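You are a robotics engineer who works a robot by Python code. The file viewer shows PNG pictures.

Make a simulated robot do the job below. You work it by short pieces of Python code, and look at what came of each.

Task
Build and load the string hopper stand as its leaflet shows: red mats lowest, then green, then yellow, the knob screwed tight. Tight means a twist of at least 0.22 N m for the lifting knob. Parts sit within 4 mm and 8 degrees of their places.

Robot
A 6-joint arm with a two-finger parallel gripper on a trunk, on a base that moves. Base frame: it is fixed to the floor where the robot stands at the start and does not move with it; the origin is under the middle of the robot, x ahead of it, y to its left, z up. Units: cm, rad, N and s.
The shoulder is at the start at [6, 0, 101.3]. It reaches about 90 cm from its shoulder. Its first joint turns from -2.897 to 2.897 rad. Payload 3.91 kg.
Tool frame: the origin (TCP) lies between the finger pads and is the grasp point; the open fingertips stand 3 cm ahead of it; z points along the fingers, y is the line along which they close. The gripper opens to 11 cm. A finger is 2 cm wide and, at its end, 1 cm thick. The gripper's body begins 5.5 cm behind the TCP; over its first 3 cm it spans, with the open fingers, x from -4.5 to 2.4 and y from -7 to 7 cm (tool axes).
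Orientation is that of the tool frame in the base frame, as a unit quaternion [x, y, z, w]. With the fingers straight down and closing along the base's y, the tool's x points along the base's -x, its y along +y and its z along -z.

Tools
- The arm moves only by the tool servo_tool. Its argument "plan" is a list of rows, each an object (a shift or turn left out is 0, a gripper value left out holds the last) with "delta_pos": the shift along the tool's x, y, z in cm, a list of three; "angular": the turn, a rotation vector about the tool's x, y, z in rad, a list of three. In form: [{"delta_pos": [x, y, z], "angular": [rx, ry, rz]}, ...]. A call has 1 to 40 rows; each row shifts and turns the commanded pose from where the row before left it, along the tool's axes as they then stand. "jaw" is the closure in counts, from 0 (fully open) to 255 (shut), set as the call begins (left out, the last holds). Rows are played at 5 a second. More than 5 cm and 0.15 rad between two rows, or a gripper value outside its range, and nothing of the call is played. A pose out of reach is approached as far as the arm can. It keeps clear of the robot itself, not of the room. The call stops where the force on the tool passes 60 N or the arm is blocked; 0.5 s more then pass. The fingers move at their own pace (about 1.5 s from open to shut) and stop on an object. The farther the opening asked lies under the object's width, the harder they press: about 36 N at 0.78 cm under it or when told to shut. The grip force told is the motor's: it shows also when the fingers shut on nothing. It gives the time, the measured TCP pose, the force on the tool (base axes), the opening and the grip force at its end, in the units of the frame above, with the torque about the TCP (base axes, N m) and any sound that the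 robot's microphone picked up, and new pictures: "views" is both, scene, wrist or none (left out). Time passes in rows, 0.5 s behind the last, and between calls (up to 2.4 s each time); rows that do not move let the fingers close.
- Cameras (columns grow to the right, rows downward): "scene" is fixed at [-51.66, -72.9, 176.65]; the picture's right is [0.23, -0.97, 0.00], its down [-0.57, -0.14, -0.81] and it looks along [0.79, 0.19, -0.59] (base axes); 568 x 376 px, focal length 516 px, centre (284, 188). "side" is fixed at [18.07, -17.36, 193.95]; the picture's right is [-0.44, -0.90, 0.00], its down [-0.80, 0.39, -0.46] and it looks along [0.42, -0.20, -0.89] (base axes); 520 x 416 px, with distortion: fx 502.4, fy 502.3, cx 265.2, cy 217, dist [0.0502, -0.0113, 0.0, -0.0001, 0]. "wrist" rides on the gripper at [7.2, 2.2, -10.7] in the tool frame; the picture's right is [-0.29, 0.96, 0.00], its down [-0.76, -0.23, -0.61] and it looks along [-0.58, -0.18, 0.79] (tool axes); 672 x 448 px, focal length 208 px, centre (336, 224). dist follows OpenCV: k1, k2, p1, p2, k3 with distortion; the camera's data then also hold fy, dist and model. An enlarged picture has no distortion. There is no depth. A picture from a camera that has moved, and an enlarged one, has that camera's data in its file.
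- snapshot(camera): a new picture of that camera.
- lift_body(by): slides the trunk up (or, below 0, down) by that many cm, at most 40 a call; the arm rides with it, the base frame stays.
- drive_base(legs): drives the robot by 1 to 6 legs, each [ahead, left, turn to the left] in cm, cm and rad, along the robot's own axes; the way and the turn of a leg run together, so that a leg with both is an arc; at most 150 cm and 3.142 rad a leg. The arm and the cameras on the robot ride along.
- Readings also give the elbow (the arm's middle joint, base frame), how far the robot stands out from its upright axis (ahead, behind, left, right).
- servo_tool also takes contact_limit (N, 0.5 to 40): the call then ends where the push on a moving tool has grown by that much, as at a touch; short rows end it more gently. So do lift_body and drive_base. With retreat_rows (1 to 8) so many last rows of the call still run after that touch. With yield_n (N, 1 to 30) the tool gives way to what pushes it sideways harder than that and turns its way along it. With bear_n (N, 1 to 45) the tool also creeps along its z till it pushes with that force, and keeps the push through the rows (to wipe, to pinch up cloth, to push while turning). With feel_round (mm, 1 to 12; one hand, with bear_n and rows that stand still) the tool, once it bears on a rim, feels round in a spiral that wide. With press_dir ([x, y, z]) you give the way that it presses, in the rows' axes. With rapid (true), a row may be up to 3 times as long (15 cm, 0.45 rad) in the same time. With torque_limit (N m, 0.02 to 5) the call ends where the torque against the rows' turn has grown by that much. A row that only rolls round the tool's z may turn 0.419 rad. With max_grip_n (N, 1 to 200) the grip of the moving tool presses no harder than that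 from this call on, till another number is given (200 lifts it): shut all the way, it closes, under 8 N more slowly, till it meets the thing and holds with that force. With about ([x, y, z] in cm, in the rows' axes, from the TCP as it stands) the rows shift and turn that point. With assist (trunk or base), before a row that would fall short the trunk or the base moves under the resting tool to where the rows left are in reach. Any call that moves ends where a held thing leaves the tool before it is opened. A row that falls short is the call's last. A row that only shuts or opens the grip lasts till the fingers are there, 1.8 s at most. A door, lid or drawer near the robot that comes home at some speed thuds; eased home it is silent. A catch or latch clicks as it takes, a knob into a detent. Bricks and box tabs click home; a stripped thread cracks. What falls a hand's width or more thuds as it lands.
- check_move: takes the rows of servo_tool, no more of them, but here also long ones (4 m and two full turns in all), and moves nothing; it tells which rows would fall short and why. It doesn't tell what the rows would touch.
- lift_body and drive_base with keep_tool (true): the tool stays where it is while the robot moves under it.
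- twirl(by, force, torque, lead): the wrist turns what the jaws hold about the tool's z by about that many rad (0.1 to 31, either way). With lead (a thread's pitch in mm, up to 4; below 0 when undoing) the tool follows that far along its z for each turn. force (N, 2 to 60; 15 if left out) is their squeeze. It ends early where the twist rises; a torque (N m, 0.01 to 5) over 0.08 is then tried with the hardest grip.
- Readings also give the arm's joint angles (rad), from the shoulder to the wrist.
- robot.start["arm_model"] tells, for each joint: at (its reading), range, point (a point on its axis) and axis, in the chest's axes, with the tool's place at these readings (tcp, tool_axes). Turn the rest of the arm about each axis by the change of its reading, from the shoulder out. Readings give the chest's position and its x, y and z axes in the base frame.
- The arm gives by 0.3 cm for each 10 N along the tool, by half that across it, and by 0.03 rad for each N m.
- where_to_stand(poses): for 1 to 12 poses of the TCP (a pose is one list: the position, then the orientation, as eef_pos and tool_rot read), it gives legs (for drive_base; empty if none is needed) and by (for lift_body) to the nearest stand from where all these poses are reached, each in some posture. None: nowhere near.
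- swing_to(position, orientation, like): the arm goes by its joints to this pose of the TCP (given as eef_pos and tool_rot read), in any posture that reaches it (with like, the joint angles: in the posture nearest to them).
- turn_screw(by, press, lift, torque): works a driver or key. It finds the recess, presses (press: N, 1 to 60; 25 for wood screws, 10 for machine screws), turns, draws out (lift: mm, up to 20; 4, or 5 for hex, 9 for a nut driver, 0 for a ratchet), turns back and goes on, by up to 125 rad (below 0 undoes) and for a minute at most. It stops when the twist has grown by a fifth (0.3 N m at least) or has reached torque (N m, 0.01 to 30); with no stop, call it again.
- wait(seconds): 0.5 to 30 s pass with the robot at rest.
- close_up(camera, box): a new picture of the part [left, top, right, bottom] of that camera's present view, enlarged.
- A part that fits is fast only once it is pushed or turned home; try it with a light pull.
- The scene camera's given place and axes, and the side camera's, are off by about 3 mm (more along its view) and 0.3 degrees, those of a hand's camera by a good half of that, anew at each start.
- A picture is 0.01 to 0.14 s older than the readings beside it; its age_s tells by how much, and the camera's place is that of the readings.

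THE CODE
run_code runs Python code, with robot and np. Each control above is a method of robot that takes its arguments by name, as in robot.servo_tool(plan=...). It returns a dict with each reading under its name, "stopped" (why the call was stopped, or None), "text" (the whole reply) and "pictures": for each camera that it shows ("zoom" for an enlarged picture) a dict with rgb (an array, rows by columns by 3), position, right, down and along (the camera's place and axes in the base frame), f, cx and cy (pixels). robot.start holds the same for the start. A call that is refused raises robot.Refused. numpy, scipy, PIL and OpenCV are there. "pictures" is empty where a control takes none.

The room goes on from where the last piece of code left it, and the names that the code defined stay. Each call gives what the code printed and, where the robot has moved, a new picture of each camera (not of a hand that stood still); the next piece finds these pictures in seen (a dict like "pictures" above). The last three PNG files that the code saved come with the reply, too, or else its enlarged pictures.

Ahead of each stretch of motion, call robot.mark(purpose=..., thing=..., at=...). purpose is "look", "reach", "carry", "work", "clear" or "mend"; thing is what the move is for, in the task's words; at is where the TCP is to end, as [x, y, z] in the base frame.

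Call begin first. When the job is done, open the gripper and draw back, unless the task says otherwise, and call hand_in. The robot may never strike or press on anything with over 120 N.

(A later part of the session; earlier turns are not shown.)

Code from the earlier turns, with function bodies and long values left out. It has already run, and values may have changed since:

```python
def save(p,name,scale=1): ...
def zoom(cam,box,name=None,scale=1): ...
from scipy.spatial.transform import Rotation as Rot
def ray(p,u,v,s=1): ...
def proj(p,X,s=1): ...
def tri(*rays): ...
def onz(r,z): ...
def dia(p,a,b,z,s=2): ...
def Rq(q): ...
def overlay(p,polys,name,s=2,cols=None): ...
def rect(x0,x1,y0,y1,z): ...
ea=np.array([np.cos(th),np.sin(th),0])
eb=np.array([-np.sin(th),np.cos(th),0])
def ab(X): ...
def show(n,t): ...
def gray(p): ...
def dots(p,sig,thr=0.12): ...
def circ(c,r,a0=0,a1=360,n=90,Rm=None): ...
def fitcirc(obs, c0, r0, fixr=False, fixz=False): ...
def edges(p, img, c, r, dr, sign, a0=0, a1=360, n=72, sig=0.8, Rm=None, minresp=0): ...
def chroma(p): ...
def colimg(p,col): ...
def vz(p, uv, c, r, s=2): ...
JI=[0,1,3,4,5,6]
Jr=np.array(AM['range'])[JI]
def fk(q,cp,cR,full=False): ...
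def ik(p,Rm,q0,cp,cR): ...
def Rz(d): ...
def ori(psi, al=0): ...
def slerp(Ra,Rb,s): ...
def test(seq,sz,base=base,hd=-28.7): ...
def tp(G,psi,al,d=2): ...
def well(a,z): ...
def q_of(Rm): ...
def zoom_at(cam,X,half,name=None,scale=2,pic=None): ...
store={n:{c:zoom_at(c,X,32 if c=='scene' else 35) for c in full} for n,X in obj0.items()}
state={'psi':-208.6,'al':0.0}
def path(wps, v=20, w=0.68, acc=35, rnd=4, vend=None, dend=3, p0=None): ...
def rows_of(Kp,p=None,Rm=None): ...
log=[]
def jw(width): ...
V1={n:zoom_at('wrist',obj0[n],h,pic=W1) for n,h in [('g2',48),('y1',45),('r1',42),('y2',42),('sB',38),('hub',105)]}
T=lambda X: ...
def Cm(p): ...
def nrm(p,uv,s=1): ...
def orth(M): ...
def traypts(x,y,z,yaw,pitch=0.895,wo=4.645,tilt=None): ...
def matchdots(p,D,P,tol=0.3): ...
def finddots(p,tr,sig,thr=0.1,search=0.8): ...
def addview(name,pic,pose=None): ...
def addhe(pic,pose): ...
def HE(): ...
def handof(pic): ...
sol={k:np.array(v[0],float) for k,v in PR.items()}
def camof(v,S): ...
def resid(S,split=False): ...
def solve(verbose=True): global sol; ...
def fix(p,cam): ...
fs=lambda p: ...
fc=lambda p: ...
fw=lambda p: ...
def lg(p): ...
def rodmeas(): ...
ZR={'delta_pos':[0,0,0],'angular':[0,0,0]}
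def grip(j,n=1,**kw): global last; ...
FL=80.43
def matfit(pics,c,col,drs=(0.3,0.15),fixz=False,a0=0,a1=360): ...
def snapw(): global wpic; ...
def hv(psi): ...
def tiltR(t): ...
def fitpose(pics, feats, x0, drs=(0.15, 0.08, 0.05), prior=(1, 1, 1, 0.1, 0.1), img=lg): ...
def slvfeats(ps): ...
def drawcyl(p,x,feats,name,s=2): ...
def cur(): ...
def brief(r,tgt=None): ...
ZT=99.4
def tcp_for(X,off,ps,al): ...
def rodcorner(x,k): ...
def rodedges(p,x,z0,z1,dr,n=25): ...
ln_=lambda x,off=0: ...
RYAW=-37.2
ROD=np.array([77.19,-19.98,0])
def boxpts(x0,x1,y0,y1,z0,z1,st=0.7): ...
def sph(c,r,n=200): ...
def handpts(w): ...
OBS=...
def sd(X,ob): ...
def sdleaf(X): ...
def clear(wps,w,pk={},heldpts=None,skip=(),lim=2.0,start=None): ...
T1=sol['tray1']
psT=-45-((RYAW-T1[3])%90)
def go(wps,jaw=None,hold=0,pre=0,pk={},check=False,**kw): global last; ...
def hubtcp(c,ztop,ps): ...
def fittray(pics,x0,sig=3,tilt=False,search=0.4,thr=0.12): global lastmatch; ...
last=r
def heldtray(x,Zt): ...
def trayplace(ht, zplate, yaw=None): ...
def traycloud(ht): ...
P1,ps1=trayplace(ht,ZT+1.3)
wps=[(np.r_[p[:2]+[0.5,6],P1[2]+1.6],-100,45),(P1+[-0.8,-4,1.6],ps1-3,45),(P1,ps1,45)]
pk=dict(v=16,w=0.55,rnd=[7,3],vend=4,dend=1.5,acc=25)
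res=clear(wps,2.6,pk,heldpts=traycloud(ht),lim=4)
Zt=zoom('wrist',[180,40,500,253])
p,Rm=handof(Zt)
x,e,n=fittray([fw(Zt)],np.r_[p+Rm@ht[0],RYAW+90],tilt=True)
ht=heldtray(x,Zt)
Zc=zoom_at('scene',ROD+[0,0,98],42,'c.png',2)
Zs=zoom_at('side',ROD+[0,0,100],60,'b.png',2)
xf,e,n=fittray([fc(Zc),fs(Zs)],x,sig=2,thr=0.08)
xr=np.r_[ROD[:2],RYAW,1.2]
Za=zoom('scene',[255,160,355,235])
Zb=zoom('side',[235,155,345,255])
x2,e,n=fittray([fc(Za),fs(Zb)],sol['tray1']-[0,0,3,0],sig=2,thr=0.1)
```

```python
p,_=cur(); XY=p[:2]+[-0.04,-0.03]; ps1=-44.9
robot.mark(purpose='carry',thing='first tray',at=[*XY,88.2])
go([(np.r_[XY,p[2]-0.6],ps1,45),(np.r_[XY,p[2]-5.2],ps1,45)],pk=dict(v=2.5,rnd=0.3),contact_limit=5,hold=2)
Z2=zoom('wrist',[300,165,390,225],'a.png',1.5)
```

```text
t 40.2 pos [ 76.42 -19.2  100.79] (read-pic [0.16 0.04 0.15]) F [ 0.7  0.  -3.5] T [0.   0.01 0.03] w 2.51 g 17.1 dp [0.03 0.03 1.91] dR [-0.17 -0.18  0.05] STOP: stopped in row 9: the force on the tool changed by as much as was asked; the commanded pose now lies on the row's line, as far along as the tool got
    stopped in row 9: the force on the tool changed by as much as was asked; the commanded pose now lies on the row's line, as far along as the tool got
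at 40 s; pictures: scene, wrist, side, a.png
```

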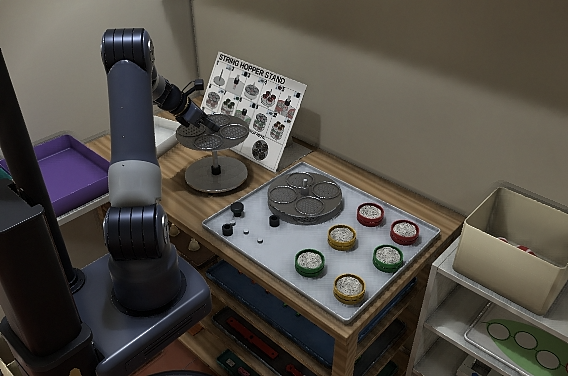

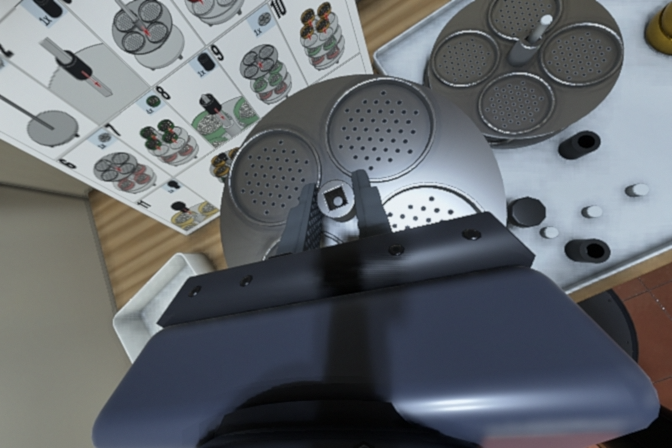

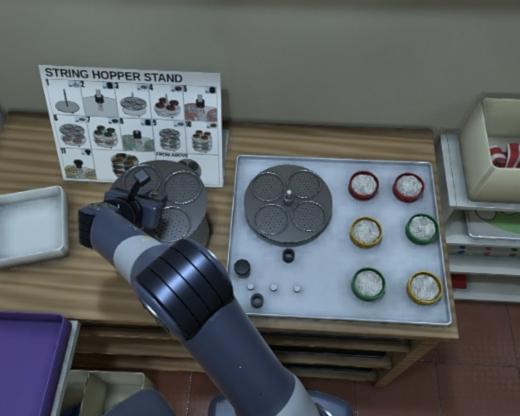

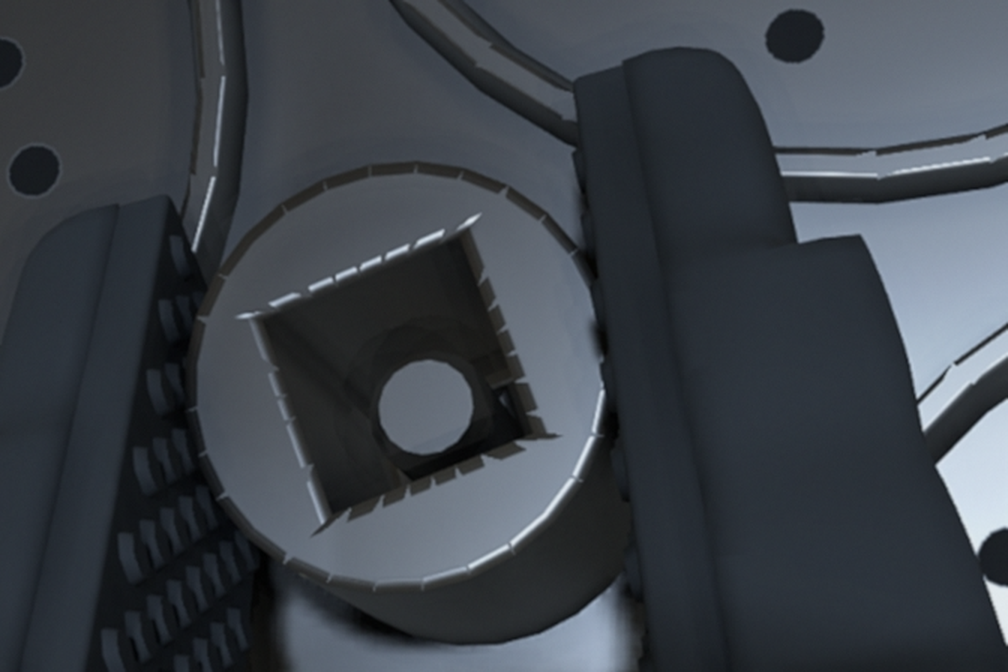

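```python
def studfit(p,c,r_=0.3):
    c=np.array(c,float)
    for dr in (0.15,0.08):
        uv=edges(p,lg(p),c,r_,dr,-1,sig=1.5); x,e=fitcirc([(p,uv)],c,r_,fixz=True); c=np.r_[x[:2],c[2]]; r_=x[3]
    return c,round(r_,3),round(e,4)
Zt=zoom('wrist',[180,40,500,253]); p,Rm=handof(Zt)
x,e,n=fittray([fw(Zt)],np.r_[p+Rm@ht[0],RYAW+90],tilt=True); print(x,e,n); ht=heldtray(x,Zt); print(ht[0])
Zc=zoom_at('scene',ROD+[0,0,95],42); Zs=zoom_at('side',ROD+[0,0,98],60)
xf,e,n=fittray([fc(Zc),fs(Zs)],x,sig=2,thr=0.08); print(xf,e,n)
zt=ZT+x[2]-xf[2]
c,r_,e=studfit(fw(Z2),onz(ray(fw(Z2),425,407,1.5),zt)); print(c,r_,e,'stud - tray axis',c[:2]-(x[:3]+tiltR(x[4:])[:,2]*(zt-x[2]))[:2])
print([e_[3] for e_ in rodedges(fc(Zc),xr,85.5,88,0.2)])
sq=lambda c,a,yaw:circ(c,a/np.sqrt(2),yaw+45,yaw+405,5)
overlay(fw(Z2),[circ(c,r_),sq(x[:3]+[0,0,2.7],1.3,x[3]),sq(x[:3]+[0,0,-.3],1.3,x[3]),sq(np.r_[c[:2],zt-1.5],.82,RYAW)],'a.png',2)
save(Zc,'b.png',2)
```

```text
[ 77.132 -19.933  97.477  52.98   -0.005  -0.003] 0.0025 [101]
[-1.562 -0.041  3.04 ]
[ 77.218 -19.974  97.593  53.083   0.      0.   ] 0.0124 [155, 113]
[ 77.107 -19.915  99.283] 0.302 0.0011 stud - tray axis [-0.019  0.009]
[np.float64(-0.013), np.float64(0.013), np.float64(0.013)]
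at 40 s; pictures: a.png, b.png
```

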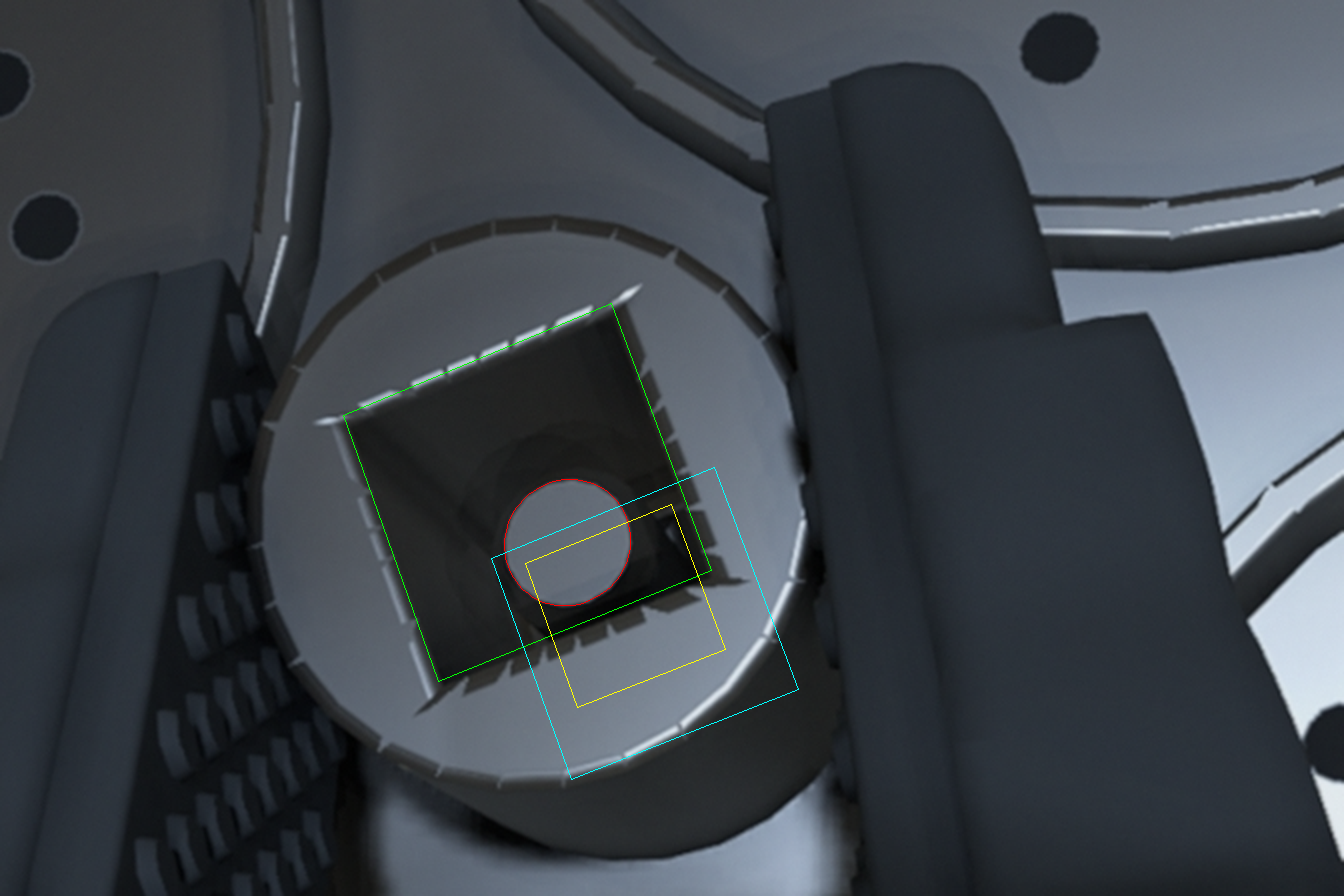

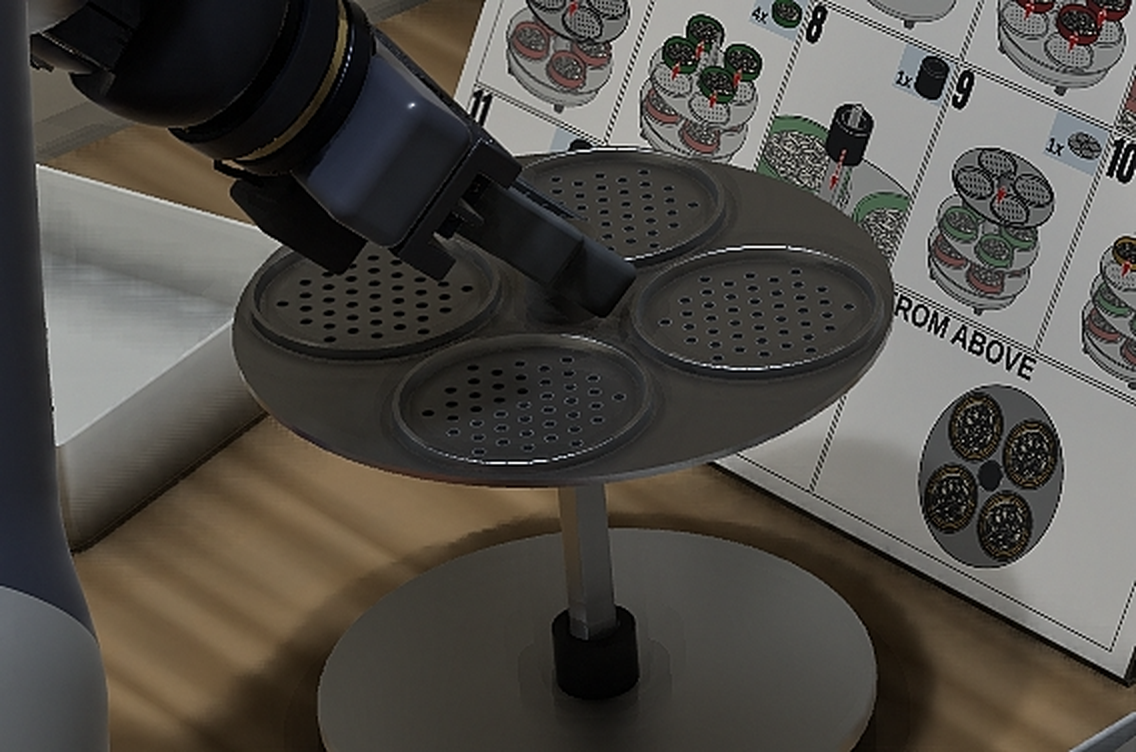

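```python
def straight(d,pk={},hold=0,pre=0,jaw=None,**kw):
    # a pure shift by d (base axes), no turn
    global last
    p,Rm=cur(); Kp=path([(p+d,state['psi'],state['al'])],p0=p,**pk); P=np.vstack([p,Kp[:,:3]])
    rows=[ZR]*pre+[{'delta_pos':(Rm.T@v).round(4).tolist(),'angular':[0,0,0]} for v in np.diff(P,axis=0)]+[ZR]*hold
    if jaw is not None: kw['jaw']=int(jaw)
    r=robot.servo_tool(plan=rows,**kw); last=r; log.append((Kp[-1],r)); brief(r,Kp[-1]); return r
straight(np.array([-0.02,0.01,84.93+0.12-97.59]),pk=dict(v=5.5,acc=8,vend=2,dend=0.7),hold=2)
Zt=zoom('wrist',[180,40,500,253],'a.png',1.5); p,Rm=handof(Zt)
x,e,n=fittray([fw(Zt)],np.r_[p+Rm@ht[0],RYAW+90],tilt=True); print(x,e,n); print(heldtray(x,Zt)[0])
Zc=zoom_at('scene',ROD+[0,0,89],42,'b.png'); Zs=zoom_at('side',ROD+[0,0,86],60)
xf,e,n=fittray([fc(Zc),fs(Zs)],x,sig=2,thr=0.08); print(xf,e,n)
```

```text
t 43.7 pos [ 76.36 -19.25  88.19] (read-pic [ 0.01 -0.11 -0.18]) F [ 0.8 -0.7 -3.5] T [ 0.04  0.02 -0.03] w 2.51 g 16.9 dp [-0.04 -0.06 -0.07] dR [-0.14 -0.25  0.08] 
    mean force: [-0.02, 0.05, -3.41]
[ 77.144 -19.907  85.033  52.986  -0.004  -0.004] 0.0027 [88]
[-1.556 -0.046  3.026]
[ 77.189 -19.98   85.023  53.066   0.      0.   ] 0.0148 [150, 78]
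at 44 s; pictures: scene, wrist, side, a.png, b.png
```

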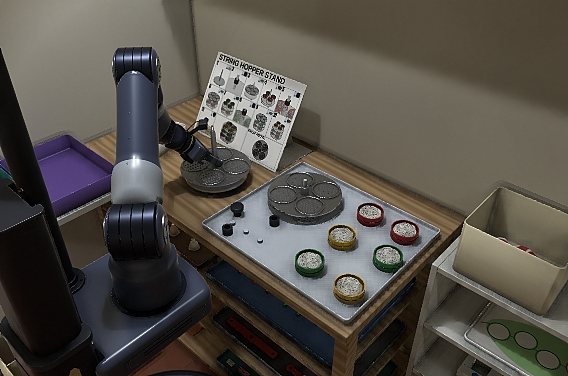

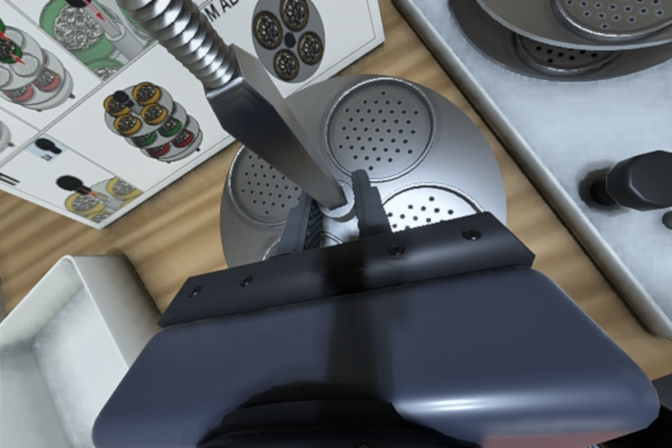

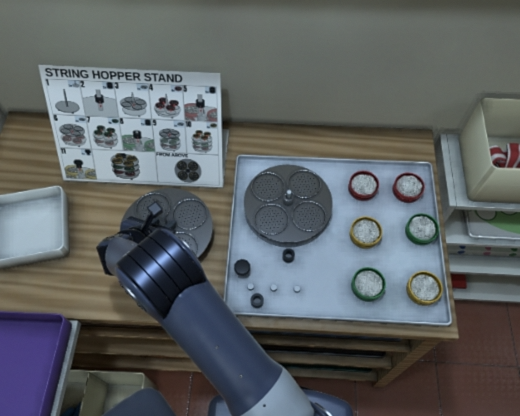

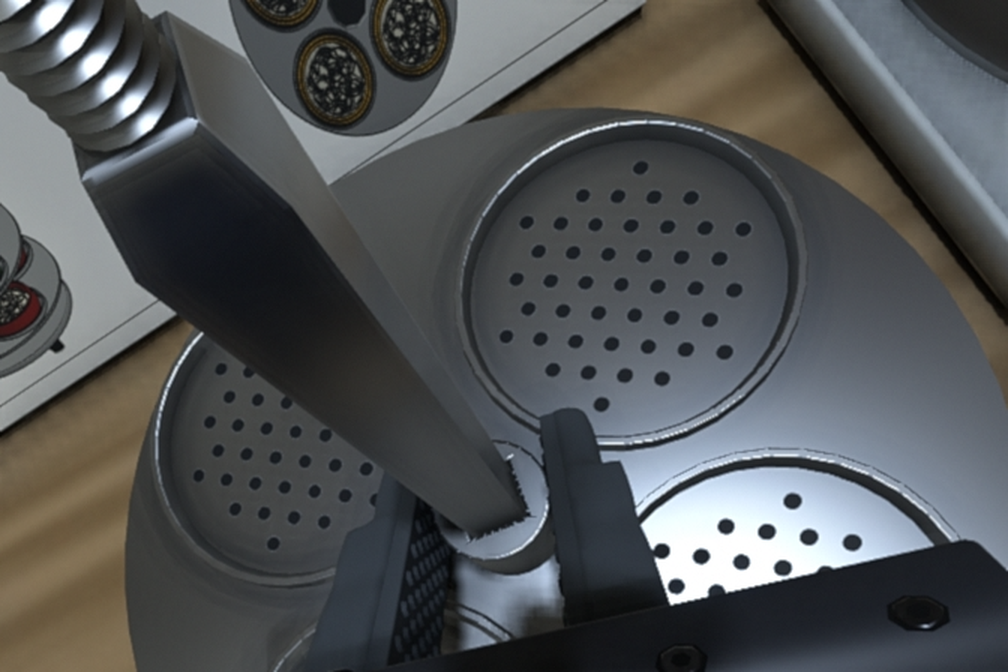

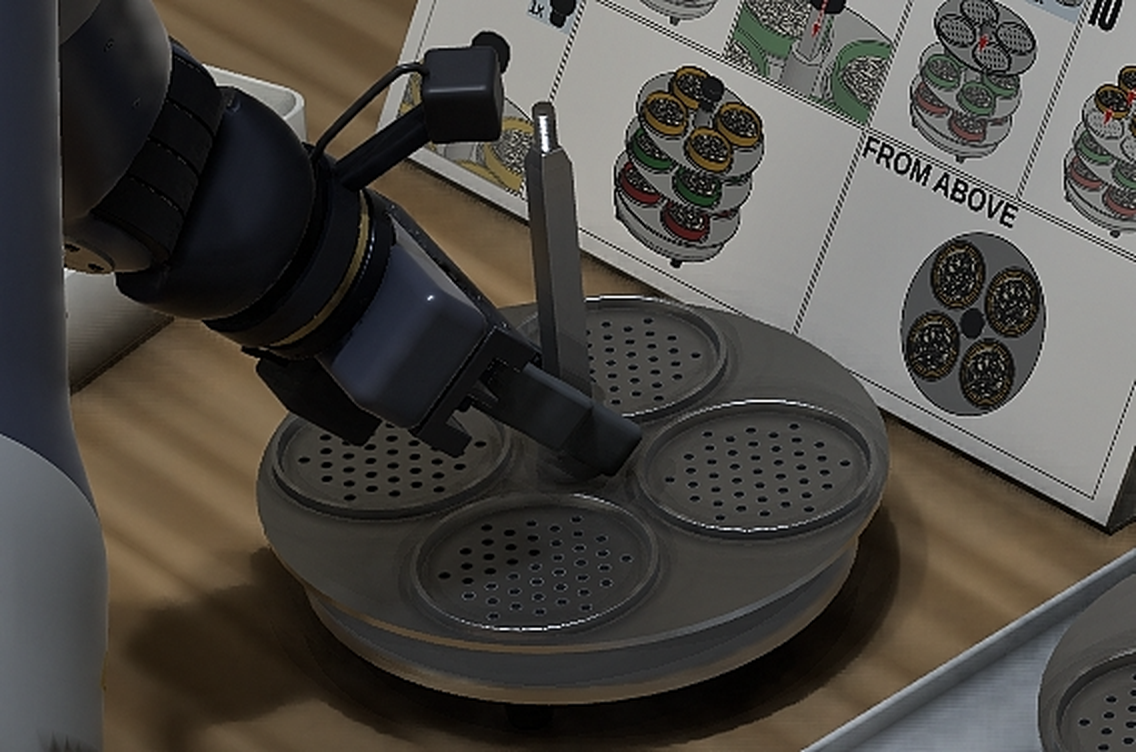

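```python
Ba=zoom('scene',[400,165,568,320],'a.png',2); Bb=zoom('side',[390,80,520,240],'b.png',2)
for cam in('scene','side'): print(cam,proj(fix(Ba if cam=='scene' else Bb,cam),sol['r2'],2))
best=[]
for yw in np.arange(-24,-8,1.5):
    x2,e,n=fittray([fc(Za),fs(Zb)],np.r_[sol['tray1'][:2],83.76,yw],sig=2,thr=0.1,search=0.1); best.append((sum(n)/(1+20*e),x2,e,n))
b=max(best,key=lambda t:t[0]); print(b); T2=b[1][:4]
```

```text
scene [346.23  308.312]
side [386.672 546.684]
(316.2313432835821, array([ 71.276, -50.214,  83.755, -21.135,   0.   ,   0.   ]), 0.0036, [167, 172])
at 44 s; pictures: a.png, b.png
```

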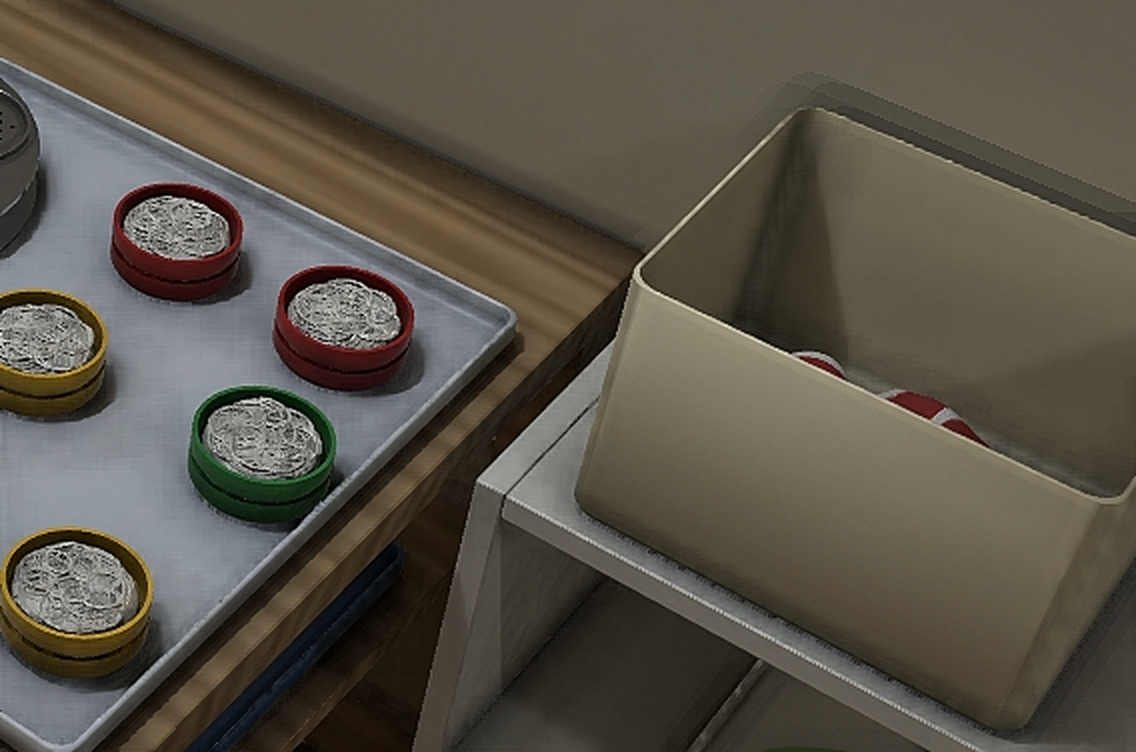

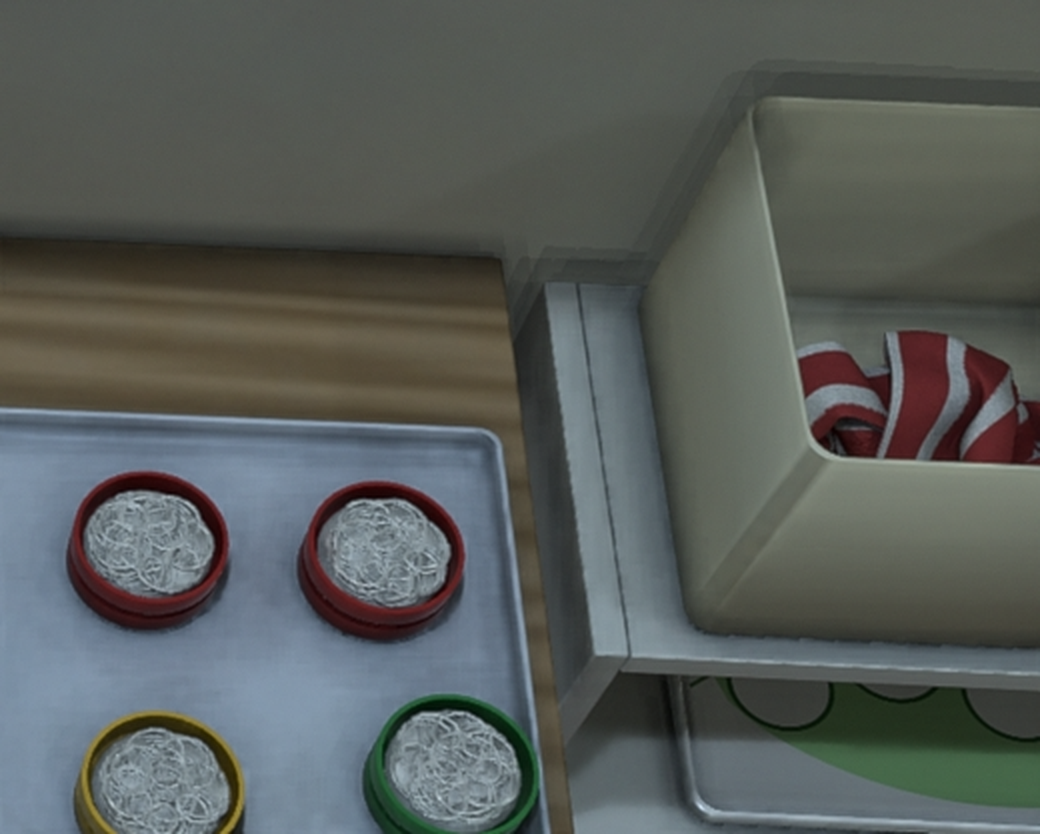

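```python
for n,a,b in [('box near',(638,276),(815,450)),('box far',(806,108),(757,101)),('shelf',(477,483),(595,655)),('kit corner',(515,318),(495,433))]: show(n,tri(ray(fc(Ba),*a,2),ray(fs(Bb),*b,2)))
print('table back',ab(onz(ray(fs(Bb),500,257,2),80.2)))
def sdbox(X,lo,hi):
    Y=np.c_[X@ea,X@eb,X[:,2]]; d=np.maximum(np.array(lo)-Y,Y-np.array(hi)); return np.linalg.norm(np.maximum(d,0),axis=1)+np.minimum(d.max(1),0)
BOX={'box':([85,-90,80],[112,-57,106]),'shelf':([82,-120,0],[113,-50.5,88]),'wall':([112.5,-200,0],[150,200,300]),'rimR':([57,-47.8,80],[101,-47.0,82.1]),'rimB':([100,-47.8,80],[101,5,82.1]),'rimF':([57,-47.8,80],[58.3,5,82.1]),'rimL':([57,3.7,80],[101,4.8,82.1])}
def clear(wps,w,pk={},heldpts=None,skip=(),lim=2.0,start=None,quiet=False):
    if start is not None: sv=dict(state); state['psi'],state['al']=start[1],start[2]; Kp=path(wps,p0=np.array(start[0],float),**pk); K0=np.r_[start[0],start[1],start[2]]; state.update(sv)
    else: Kp=path(wps,**pk); K0=np.r_[cur()[0],state['psi'],state['al']]
    Kp=np.vstack([K0,Kp]); Kd=np.stack([np.interp(np.linspace(0,len(Kp)-1,4*len(Kp)),np.arange(len(Kp)),Kp[:,j]) for j in range(5)],1)
    H=handpts(w); res={}
    if heldpts is not None: H['held']=heldpts
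    for i,k in enumerate(Kd):
        Rm=ori(k[3],k[4])
        for hn,P in H.items():
            X=k[:3]+P@Rm.T
            for on,dv in [(on,sd(X,ob).min()) for on,ob in OBS.items() if on not in skip]+[(on,sdbox(X,*b).min()) for on,b in BOX.items()]+[('leaflet',sdleaf(X).min()),('floor',X[:,2].min()-FL)]:
                if dv<res.get((hn,on),(lim,))[0]: res[(hn,on)]=(round(float(dv),2),round(i/(len(Kd)-1),2))
    # joints along the way
    cp=np.array(last['chest position']);cR=np.array(last['chest axes']).T; q=np.array(last['joint angles'])[JI]; Q=[]; err=0
    if start is not None:
        k0=np.r_[cur()[0],state['psi'],state['al']]
        for s in np.linspace(0,1,12): k=k0+(K0-k0)*s; q,e=ik(k[:3],ori(k[3],k[4]),q,cp,cR)
    for k in Kp: q,e=ik(k[:3],ori(k[3],k[4]),q,cp,cR); Q.append(q); err=max(err,e)
    Q=np.array(Q); mar=np.degrees(np.minimum(Q-Jr[:,0],Jr[:,1]-Q).min(0)).round(0)
    if not quiet: print('rows',len(Kp)-1,'ik err %.2f'%err,'joint margins',mar,'min|J5| %.0f'%np.degrees(np.abs(Q[:,4]).min()),'near:',{'%s-%s'%k:v for k,v in res.items()})
    return res
def path(wps,v=20,w=0.68,acc=35,rnd=4,vend=None,dend=3,p0=None,vstart=None,dstart=2):
    p=cur()[0] if p0 is None else p0
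    K=[np.r_[p,state['psi'],state['al']]]+[np.r_[np.asarray(P,float),a,b] for P,a,b in wps]
    def ln(a,b): return max(np.linalg.norm(b[:3]-a[:3]),np.radians(np.hypot(b[3]-a[3],b[4]-a[4]))*v/w,1e-9)
    pts=[K[0]]
    for i in range(1,len(K)-1):
        la,lb=ln(K[i-1],K[i]),ln(K[i],K[i+1]); rr=rnd[i-1] if hasattr(rnd,'__len__') else rnd
        A_=K[i]+(K[i-1]-K[i])*min(rr/la,0.5 if i>1 else 0.7); B_=K[i]+(K[i+1]-K[i])*min(rr/lb,0.5 if i<len(K)-2 else 0.7)
        for s in np.linspace(0,1,15): pts.append((1-s)**2*A_+2*s*(1-s)*K[i]+s*s*B_)
    pts.append(K[-1]); pts=np.array(pts)
    S=np.r_[0,np.cumsum([ln(pts[i],pts[i+1]) for i in range(len(pts)-1)])]; Ls=S[-1]
    s=np.linspace(0,Ls,600); vv=np.minimum(v,np.minimum(np.sqrt(2*acc*s+1),np.sqrt(2*acc*(Ls-s)+1)))
    if vend: vv=np.minimum(vv,np.sqrt(vend**2+2*acc*np.maximum(Ls-dend-s,0)))
    if vstart: vv=np.minimum(vv,np.sqrt(vstart**2+2*acc*np.maximum(s-dstart,0)))
    t=np.r_[0,np.cumsum(np.diff(s)/(0.5*(vv[1:]+vv[:-1])))]; n=max(1,int(np.ceil(t[-1]/0.2)))
    sk=np.interp(np.linspace(0,t[-1],n+1)[1:],t,s)
    return np.stack([np.interp(sk,S,pts[:,j]) for j in range(5)],1)
TR=np.array([77.19,-19.98,84.93,-36.93])
def wellc(az,T=None):
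    T=TR if T is None else T; a=T[3]+45+90*np.round((az-T[3]-45)/90); return T[:3]+6.608*hv(a),a
def mattcp(c,zbot,ps,al,h=0.6):
    # fingertip middle h over the mat's underside, on the mat's axis
    return np.r_[c[:2],zbot+h+abs(np.sin(np.radians(al)))*0.6]-3.02*ori(ps,al)[:,2]+0.4*np.sin(np.radians(al))*hv(ps)
def matcloud(off,al): return off+np.vstack([circ([0,0,z],r_,n=40) for z,r_ in ((0,3.5),(0.3,3.8),(1.6,3.8),(0,2),(0,.5))])@ori(0,al)
OBS['tier']=(ROD[:2],11.15,82,85.33); OBS['slv1']=(ROD[:2],1.3,82,87.63); OBS['hub']=(T2[:2],1.3,80,86.46); OBS['pin']=(T2[:2],.6,80,88.3)
p,_=cur(); PB=p-8.5*ori(-45,45)[:,2]
PK=mattcp(sol['r2'],82.02,-232,-12)
wps=[([64,-30,101],-90,25),(PK+[0,4,9],-225,-12),(PK+[0,0,2.2],-232,-12)]
clear(wps,9.2,dict(v=20,rnd=[8,5],vend=5,dend=1.5),start=(PB,-45,45),lim=3)
for az,ps,al in [(98,-262,-12),(188,-172,-12),(8,-187,0),(8,-6,0),(-82,-82,0)]:
    c,a=wellc(az); P=mattcp(c,TR[2],ps,al); print(az,ps,end=' '); clear([(P,ps,al)],8.6,start=(P+[0,0,8],ps,al),lim=3)
```

```text
box near [ 52.875 -93.476  95.809] [0.08, 0.08] ab [ 91.268 -56.601  95.809]
box far [  69.977 -103.167   96.005] [0.12, 0.12] ab [110.923 -56.888  96.005]
shelf [ 53.62  -88.411  79.63 ] [0.04, 0.04] ab [ 89.49 -51.8   79.63]
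kit corner [ 65.846 -90.184  81.671] [0.11, 0.11] ab [101.065 -47.484  81.671]
table back [113.613 -49.601  80.2  ]
rows 30 ik err 0.00 joint margins [110.  46.  34. 102.  46. 101.] min|J5| 49 near: {'fing-rod': (0.82, 0.11), 'fing-r1': (2.57, 0.98), 'fing-r2': (1.42, 1.0)}
98 -262 rows 5 ik err 0.00 joint margins [119.  57.  54. 151.  43.  67.] min|J5| 64 near: {'fing-tier': (0.14, 1.0)}
188 -172 rows 5 ik err 0.00 joint margins [131.  71.  65. 163.  71. 167.] min|J5| 34 near: {'fing-tier': (0.14, 1.0)}
8 -187 rows 5 ik err 0.00 joint margins [130.  47.  32. 164.  34. 160.] min|J5| 72 near: {'body-rod': (1.6, 1.0), 'fing-tier': (0.22, 1.0), 'cam-rod': (1.5, 1.0)}
8 -6 rows 5 ik err 0.00 joint margins [130.  47.  32. 164.  34.   3.] min|J5| 72 near: {'body-rod': (1.07, 0.57), 'fing-tier': (0.22, 1.0)}
-82 -82 rows 5 ik err 0.00 joint margins [137.  57.  53. 164.  44.  73.] min|J5| 62 near: {'body-rod': (1.26, 1.0), 'fing-tier': (0.22, 1.0)}
at 44 s; pictures: none, as the robot has not moved
```

```python
BOX['box']=([91,-90,79],[112,-56.5,96.2]); BOX['shelf']=([89,-120,0],[113,-51.5,79.7]); BOX['wall']=([113.5,-200,0],[150,200,300])
Rcmd=cur()[1]
def run(rows,tgt,jaw=None,**kw):
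    global last,Rcmd
    if jaw is not None: kw['jaw']=int(jaw)
    r=robot.servo_tool(plan=rows,**kw); last=r; log.append((tgt,r)); brief(r,tgt)
    Rc=Rcmd
    for row in rows: Rc=Rc@Rot.from_rotvec(row['angular']).as_matrix()
    Rm=cur()[1]; inn=np.degrees(Rot.from_matrix(Rm@Rc.T).as_rotvec())
    Rcmd=Rm if (np.linalg.norm(inn)>1.0) else slerp(Rc,Rm,0.3)
    if np.linalg.norm(inn)>0.45: print('    off the commanded turn by',inn.round(2))
    return r
def go(wps,jaw=None,hold=0,pre=0,pk={},check=False,**kw):
    p=cur()[0]; Kp=path(wps,p0=p,**pk); rows=[ZR]*pre+rows_of(Kp,p,Rcmd)+[ZR]*hold
    if check: print(len(rows),robot.check_move(plan=rows)['text']); return
    assert len(rows)<=40,len(rows)
    r=run(rows,Kp[-1],jaw,**kw); state['psi'],state['al']=Kp[-1][3],Kp[-1][4]; return r
def straight(d,pk={},hold=0,pre=0,jaw=None,**kw):
    p=cur()[0]; Kp=path([(p+d,state['psi'],state['al'])],p0=p,**pk); P=np.vstack([p,Kp[:,:3]])
    return run([ZR]*pre+[{'delta_pos':(Rcmd.T@v).round(4).tolist(),'angular':[0,0,0]} for v in np.diff(P,axis=0)]+[ZR]*hold,Kp[-1],jaw,**kw)
def rows_of(Kp,p,Rm):
    rows=[]
    for k in Kp:
        Rn=ori(k[3],k[4]); rows.append({'delta_pos':(Rm.T@(k[:3]-p)).round(4).tolist(),'angular':Rot.from_matrix(Rm.T@Rn).as_rotvec().round(5).tolist()}); p=k[:3];Rm=Rn
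    return rows
def matinhand(c,col,name='a.png'):
    Z=zoom('wrist',[228,95,468,255]); q=fw(Z); ps=state['psi']
    x,e,n=matfit([q],c,col,drs=(0.45,0.25,0.12),a0=ps-75,a1=ps+75); x2,e2,n2=matfit([q],x,col,drs=(0.12,0.1))
    p,Rm=handof(Z); overlay(q,[circ(x2,3.8),circ(x2,3.55)],name,1.3)
    return Rm.T@(x2-p),x2,e2
p,_=cur(); PB=p-9*ori(-45,45)[:,2]
PK=mattcp(sol['r2'],82.02,-232,-12)
wps=[([61,-28,100],-85,28),(PK+[0,3,9],-226,-12),(PK,-232,-12)]; pk=dict(v=21,rnd=[8,5],vend=4,dend=1.5)
res=clear(wps,9.2,pk,start=(PB,-45,45),lim=3); assert res.get(('fing','rod'),(9,))[0]>1.3
robot.mark(purpose='clear',thing='first tray',at=PB.tolist())
go([(PB,-45,45)],jaw=jw(4.4),pre=2,pk=dict(v=14))
robot.mark(purpose='reach',thing='red mat',at=PK.tolist())
go(wps,pk=pk,jaw=jw(9.2))
print(matinhand(sol['r2'],'r'),sol['r2'])
zoom_at('scene',sol['r2'],32,'b.png')
Za=zoom_at('scene',TR[:3],42); Zb=zoom_at('side',TR[:3],55); xf,e,n=fittray([fc(Za),fs(Zb)],TR+[0,0,0,90],sig=2,thr=0.08); print(xf,e,n)
```

```text
rows 31 ik err 0.00 joint margins [109.  44.  34. 102.  47. 105.] min|J5| 49 near: {'fing-rod': (2.3, 0.1), 'fing-r1': (1.64, 1.0), 'fing-r2': (0.57, 0.95), 'fing-rimR': (1.08, 1.0), 'fing-floor': (2.13, 1.0)}
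t 45.9 pos [ 71.78 -14.66  94.71] (read-pic [-0.04 -0.08 -0.05]) F [-0.4  0.2  0.8] T [ 0.02 -0.01  0.  ] w 4.47 g 0.0 dp [-0.09  0.09  0.16] dR [0.23 0.01 0.3 ] 
t 53.1 pos [ 61.63 -80.01  85.58] (read-pic [-0.14  0.09 -0.11]) F [-0.1 -0.9 -0.2] T [ 0.03  0.03 -0.04] w 9.16 g 0.1 dp [ 0.07 -0.03 -0.12] dR [0.03 0.2  0.04] 
(array([-0.014, -0.169,  2.785]), array([ 61.92 , -80.625,  82.908]), 0.038) [ 61.895 -80.41   83.612]
[ 77.203 -19.969  84.875  52.986   0.      0.   ] 0.004 [70, 162]
at 53 s; pictures: scene, wrist, side, a.png, b.png
```

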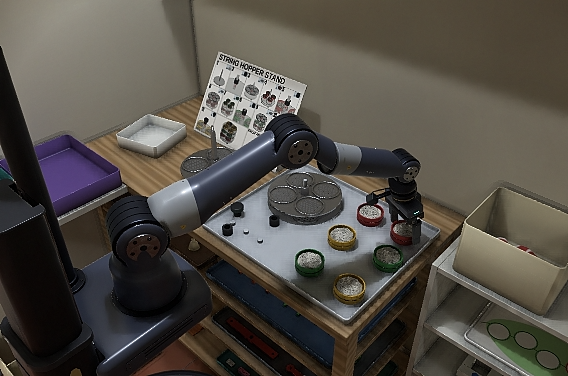

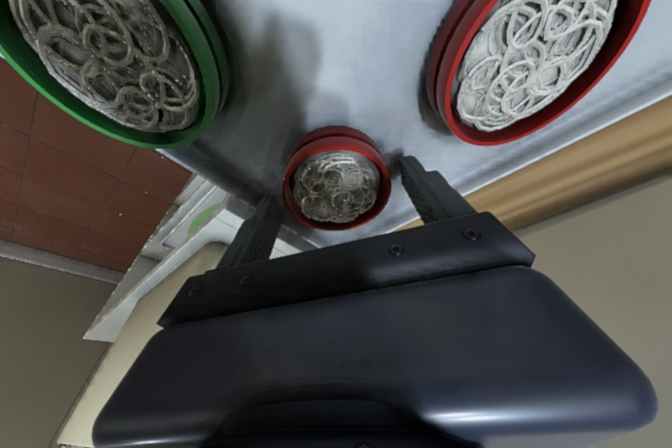

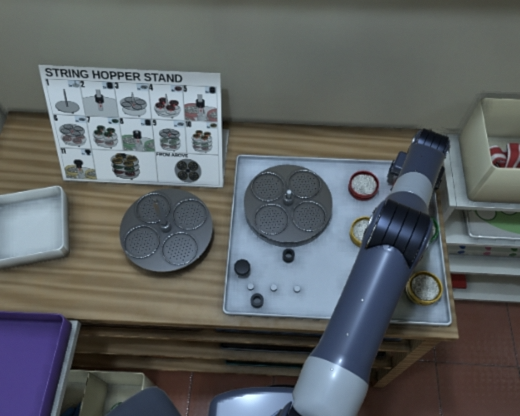

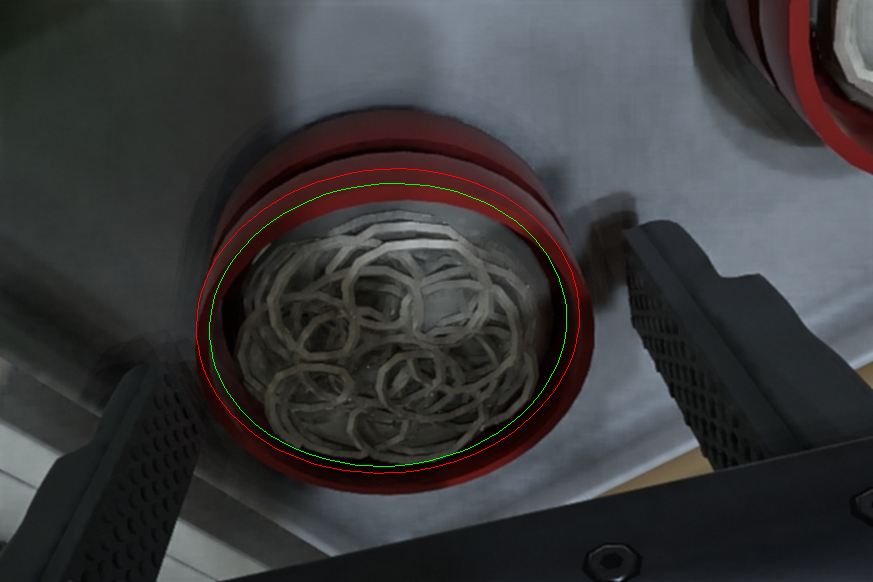

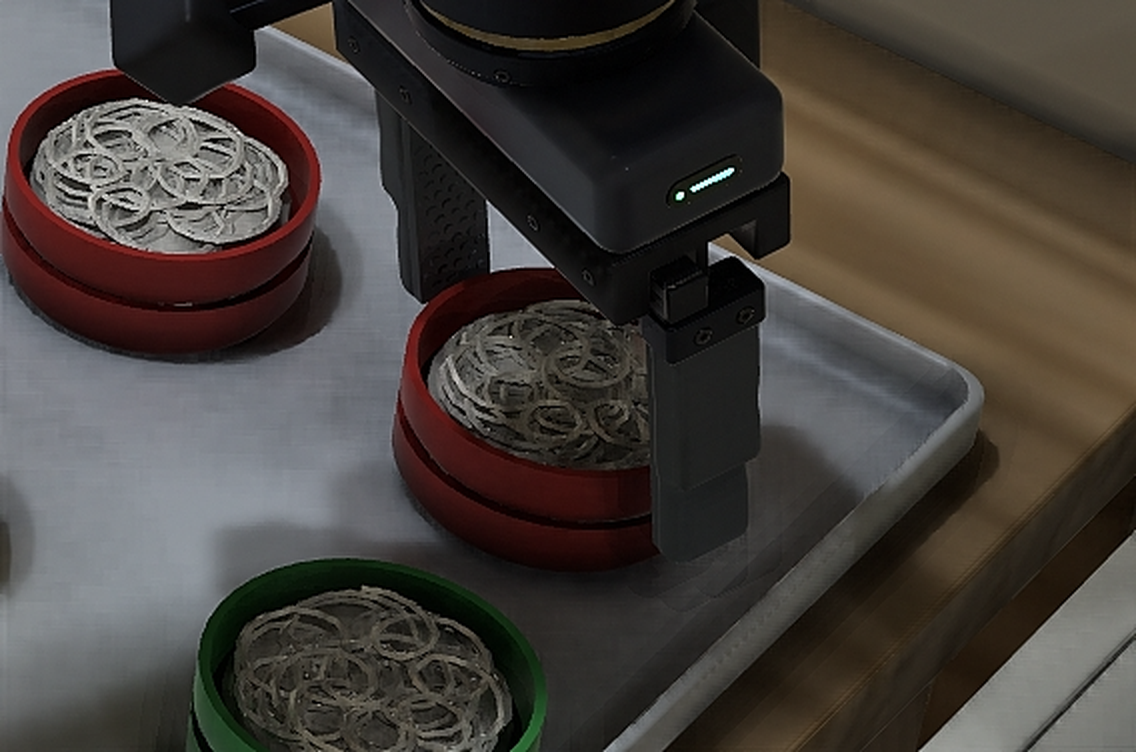

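```python
q=fw(V1['y1']); c=matfit([q],sol['y1'],'y',fixz=True)[0]; uv=edges(q,colimg(q,'y'),c,3.55,0.15,1,60,170); print(np.median([np.linalg.norm(onz(ray(q,*u),c[2])[:2]-c[:2]) for u in uv]))
RIN=3.55
def lcol(p,col):
    a=np.log(np.asarray(p['rgb']).astype(float)+10)
    return {'r':a[...,0]-0.5*(a[...,1]+a[...,2]),'g':a[...,1]-0.5*(a[...,0]+a[...,2]),'y':0.5*(a[...,0]+a[...,1])-a[...,2]}[col]
def matinhand(c,col,name='a.png',tilt=False):
    Z=zoom('wrist',[228,95,468,255]); q=fw(Z); ps=state['psi']-15
    ft=[(0,3.8,-1,ps+115,ps+245),(0,RIN,1,ps-55,ps+55)]
    x,e=fitpose([q],ft,np.r_[c,0,0],drs=(0.35,0.2,0.12),prior=(1,1,.3,.05,.05) if tilt else (1,1,.3,.0005,.0005),img=lambda p:lcol(p,col))
    p,Rm=handof(Z); Rt=tiltR(x[3:]); overlay(q,[circ(x[:3],3.8,Rm=Rt),circ(x[:3],RIN,Rm=Rt),circ(x[:3]-1.3*Rt[:,2],3.8,ps-60,ps+60,Rm=Rt)],name,1.3)
    return Rm.T@(x[:3]-p),x,e
print(matinhand(sol['r2'],'r'),sol['r2']); print(matinhand(sol['r2'],'r','b.png',True))
```

```text
3.544761113736673
(array([-0.08 , -0.059,  2.019]), array([ 61.951, -80.482,  83.671,   0.   ,   0.   ]), 0.0111) [ 61.895 -80.41   83.612]
(array([-0.051, -0.049,  1.959]), array([ 61.934, -80.445,  83.724,   0.006,   0.004]), 0.0108)
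at 53 s; pictures: a.png, b.png
```

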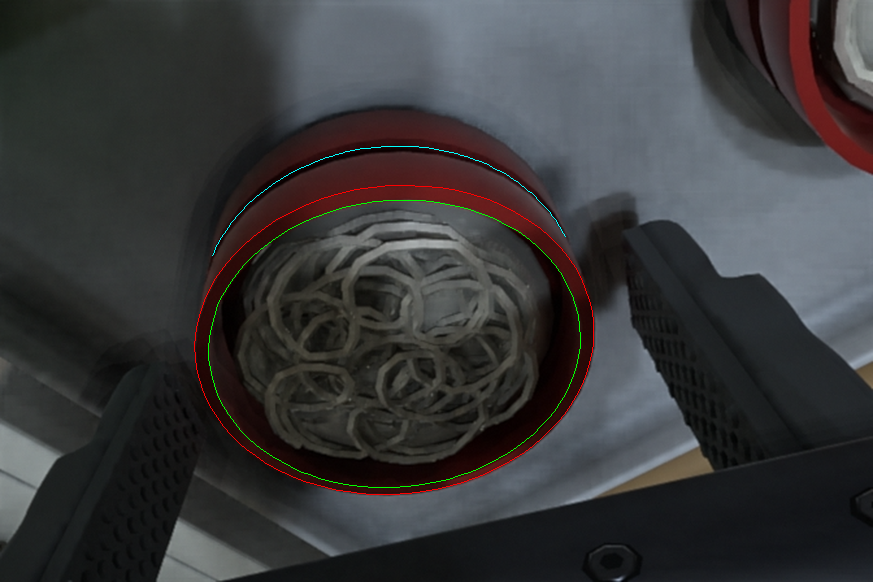

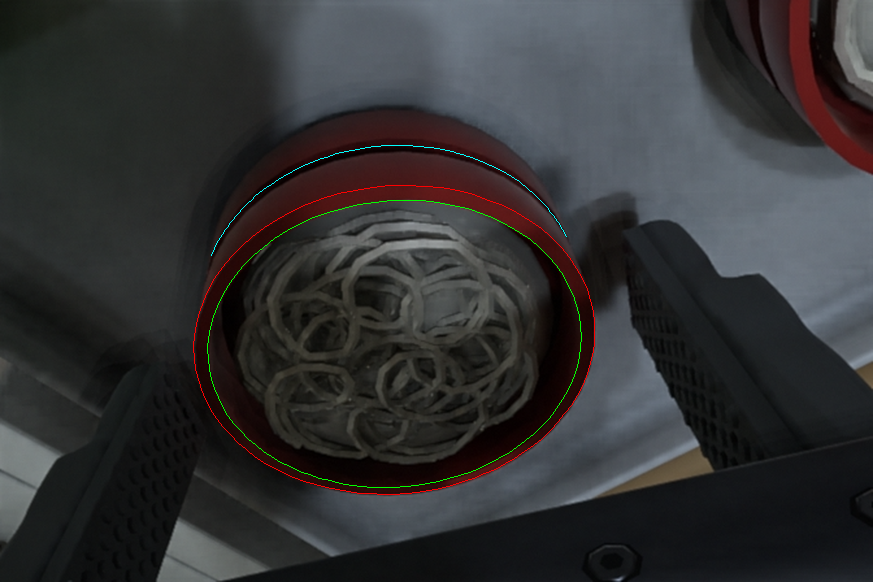

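```python
grip(jw(7.25),max_grip_n=7.5)
off,x,e=matinhand(sol['r2'],'r',tilt=True); print(off,x,e)
zoom_at('scene',sol['r2'],32,'b.png')
```

```text
t 54.9 pos [ 61.61 -79.99  85.59] (read-pic [-0.07  0.12 -0.06]) F [0.  0.9 0.5] T [ 0.    0.   -0.02] w 7.49 g 8.7 dp [ 0.05 -0.01 -0.11] dR [-0.1   0.02 -0.02] 
    mean force: [-0.06, 0.14, -0.19]
[-0.099 -0.062  2.03 ] [ 61.911 -80.499  83.649   0.003   0.002] 0.009
at 55 s; pictures: scene, wrist, side, a.png, b.png
```

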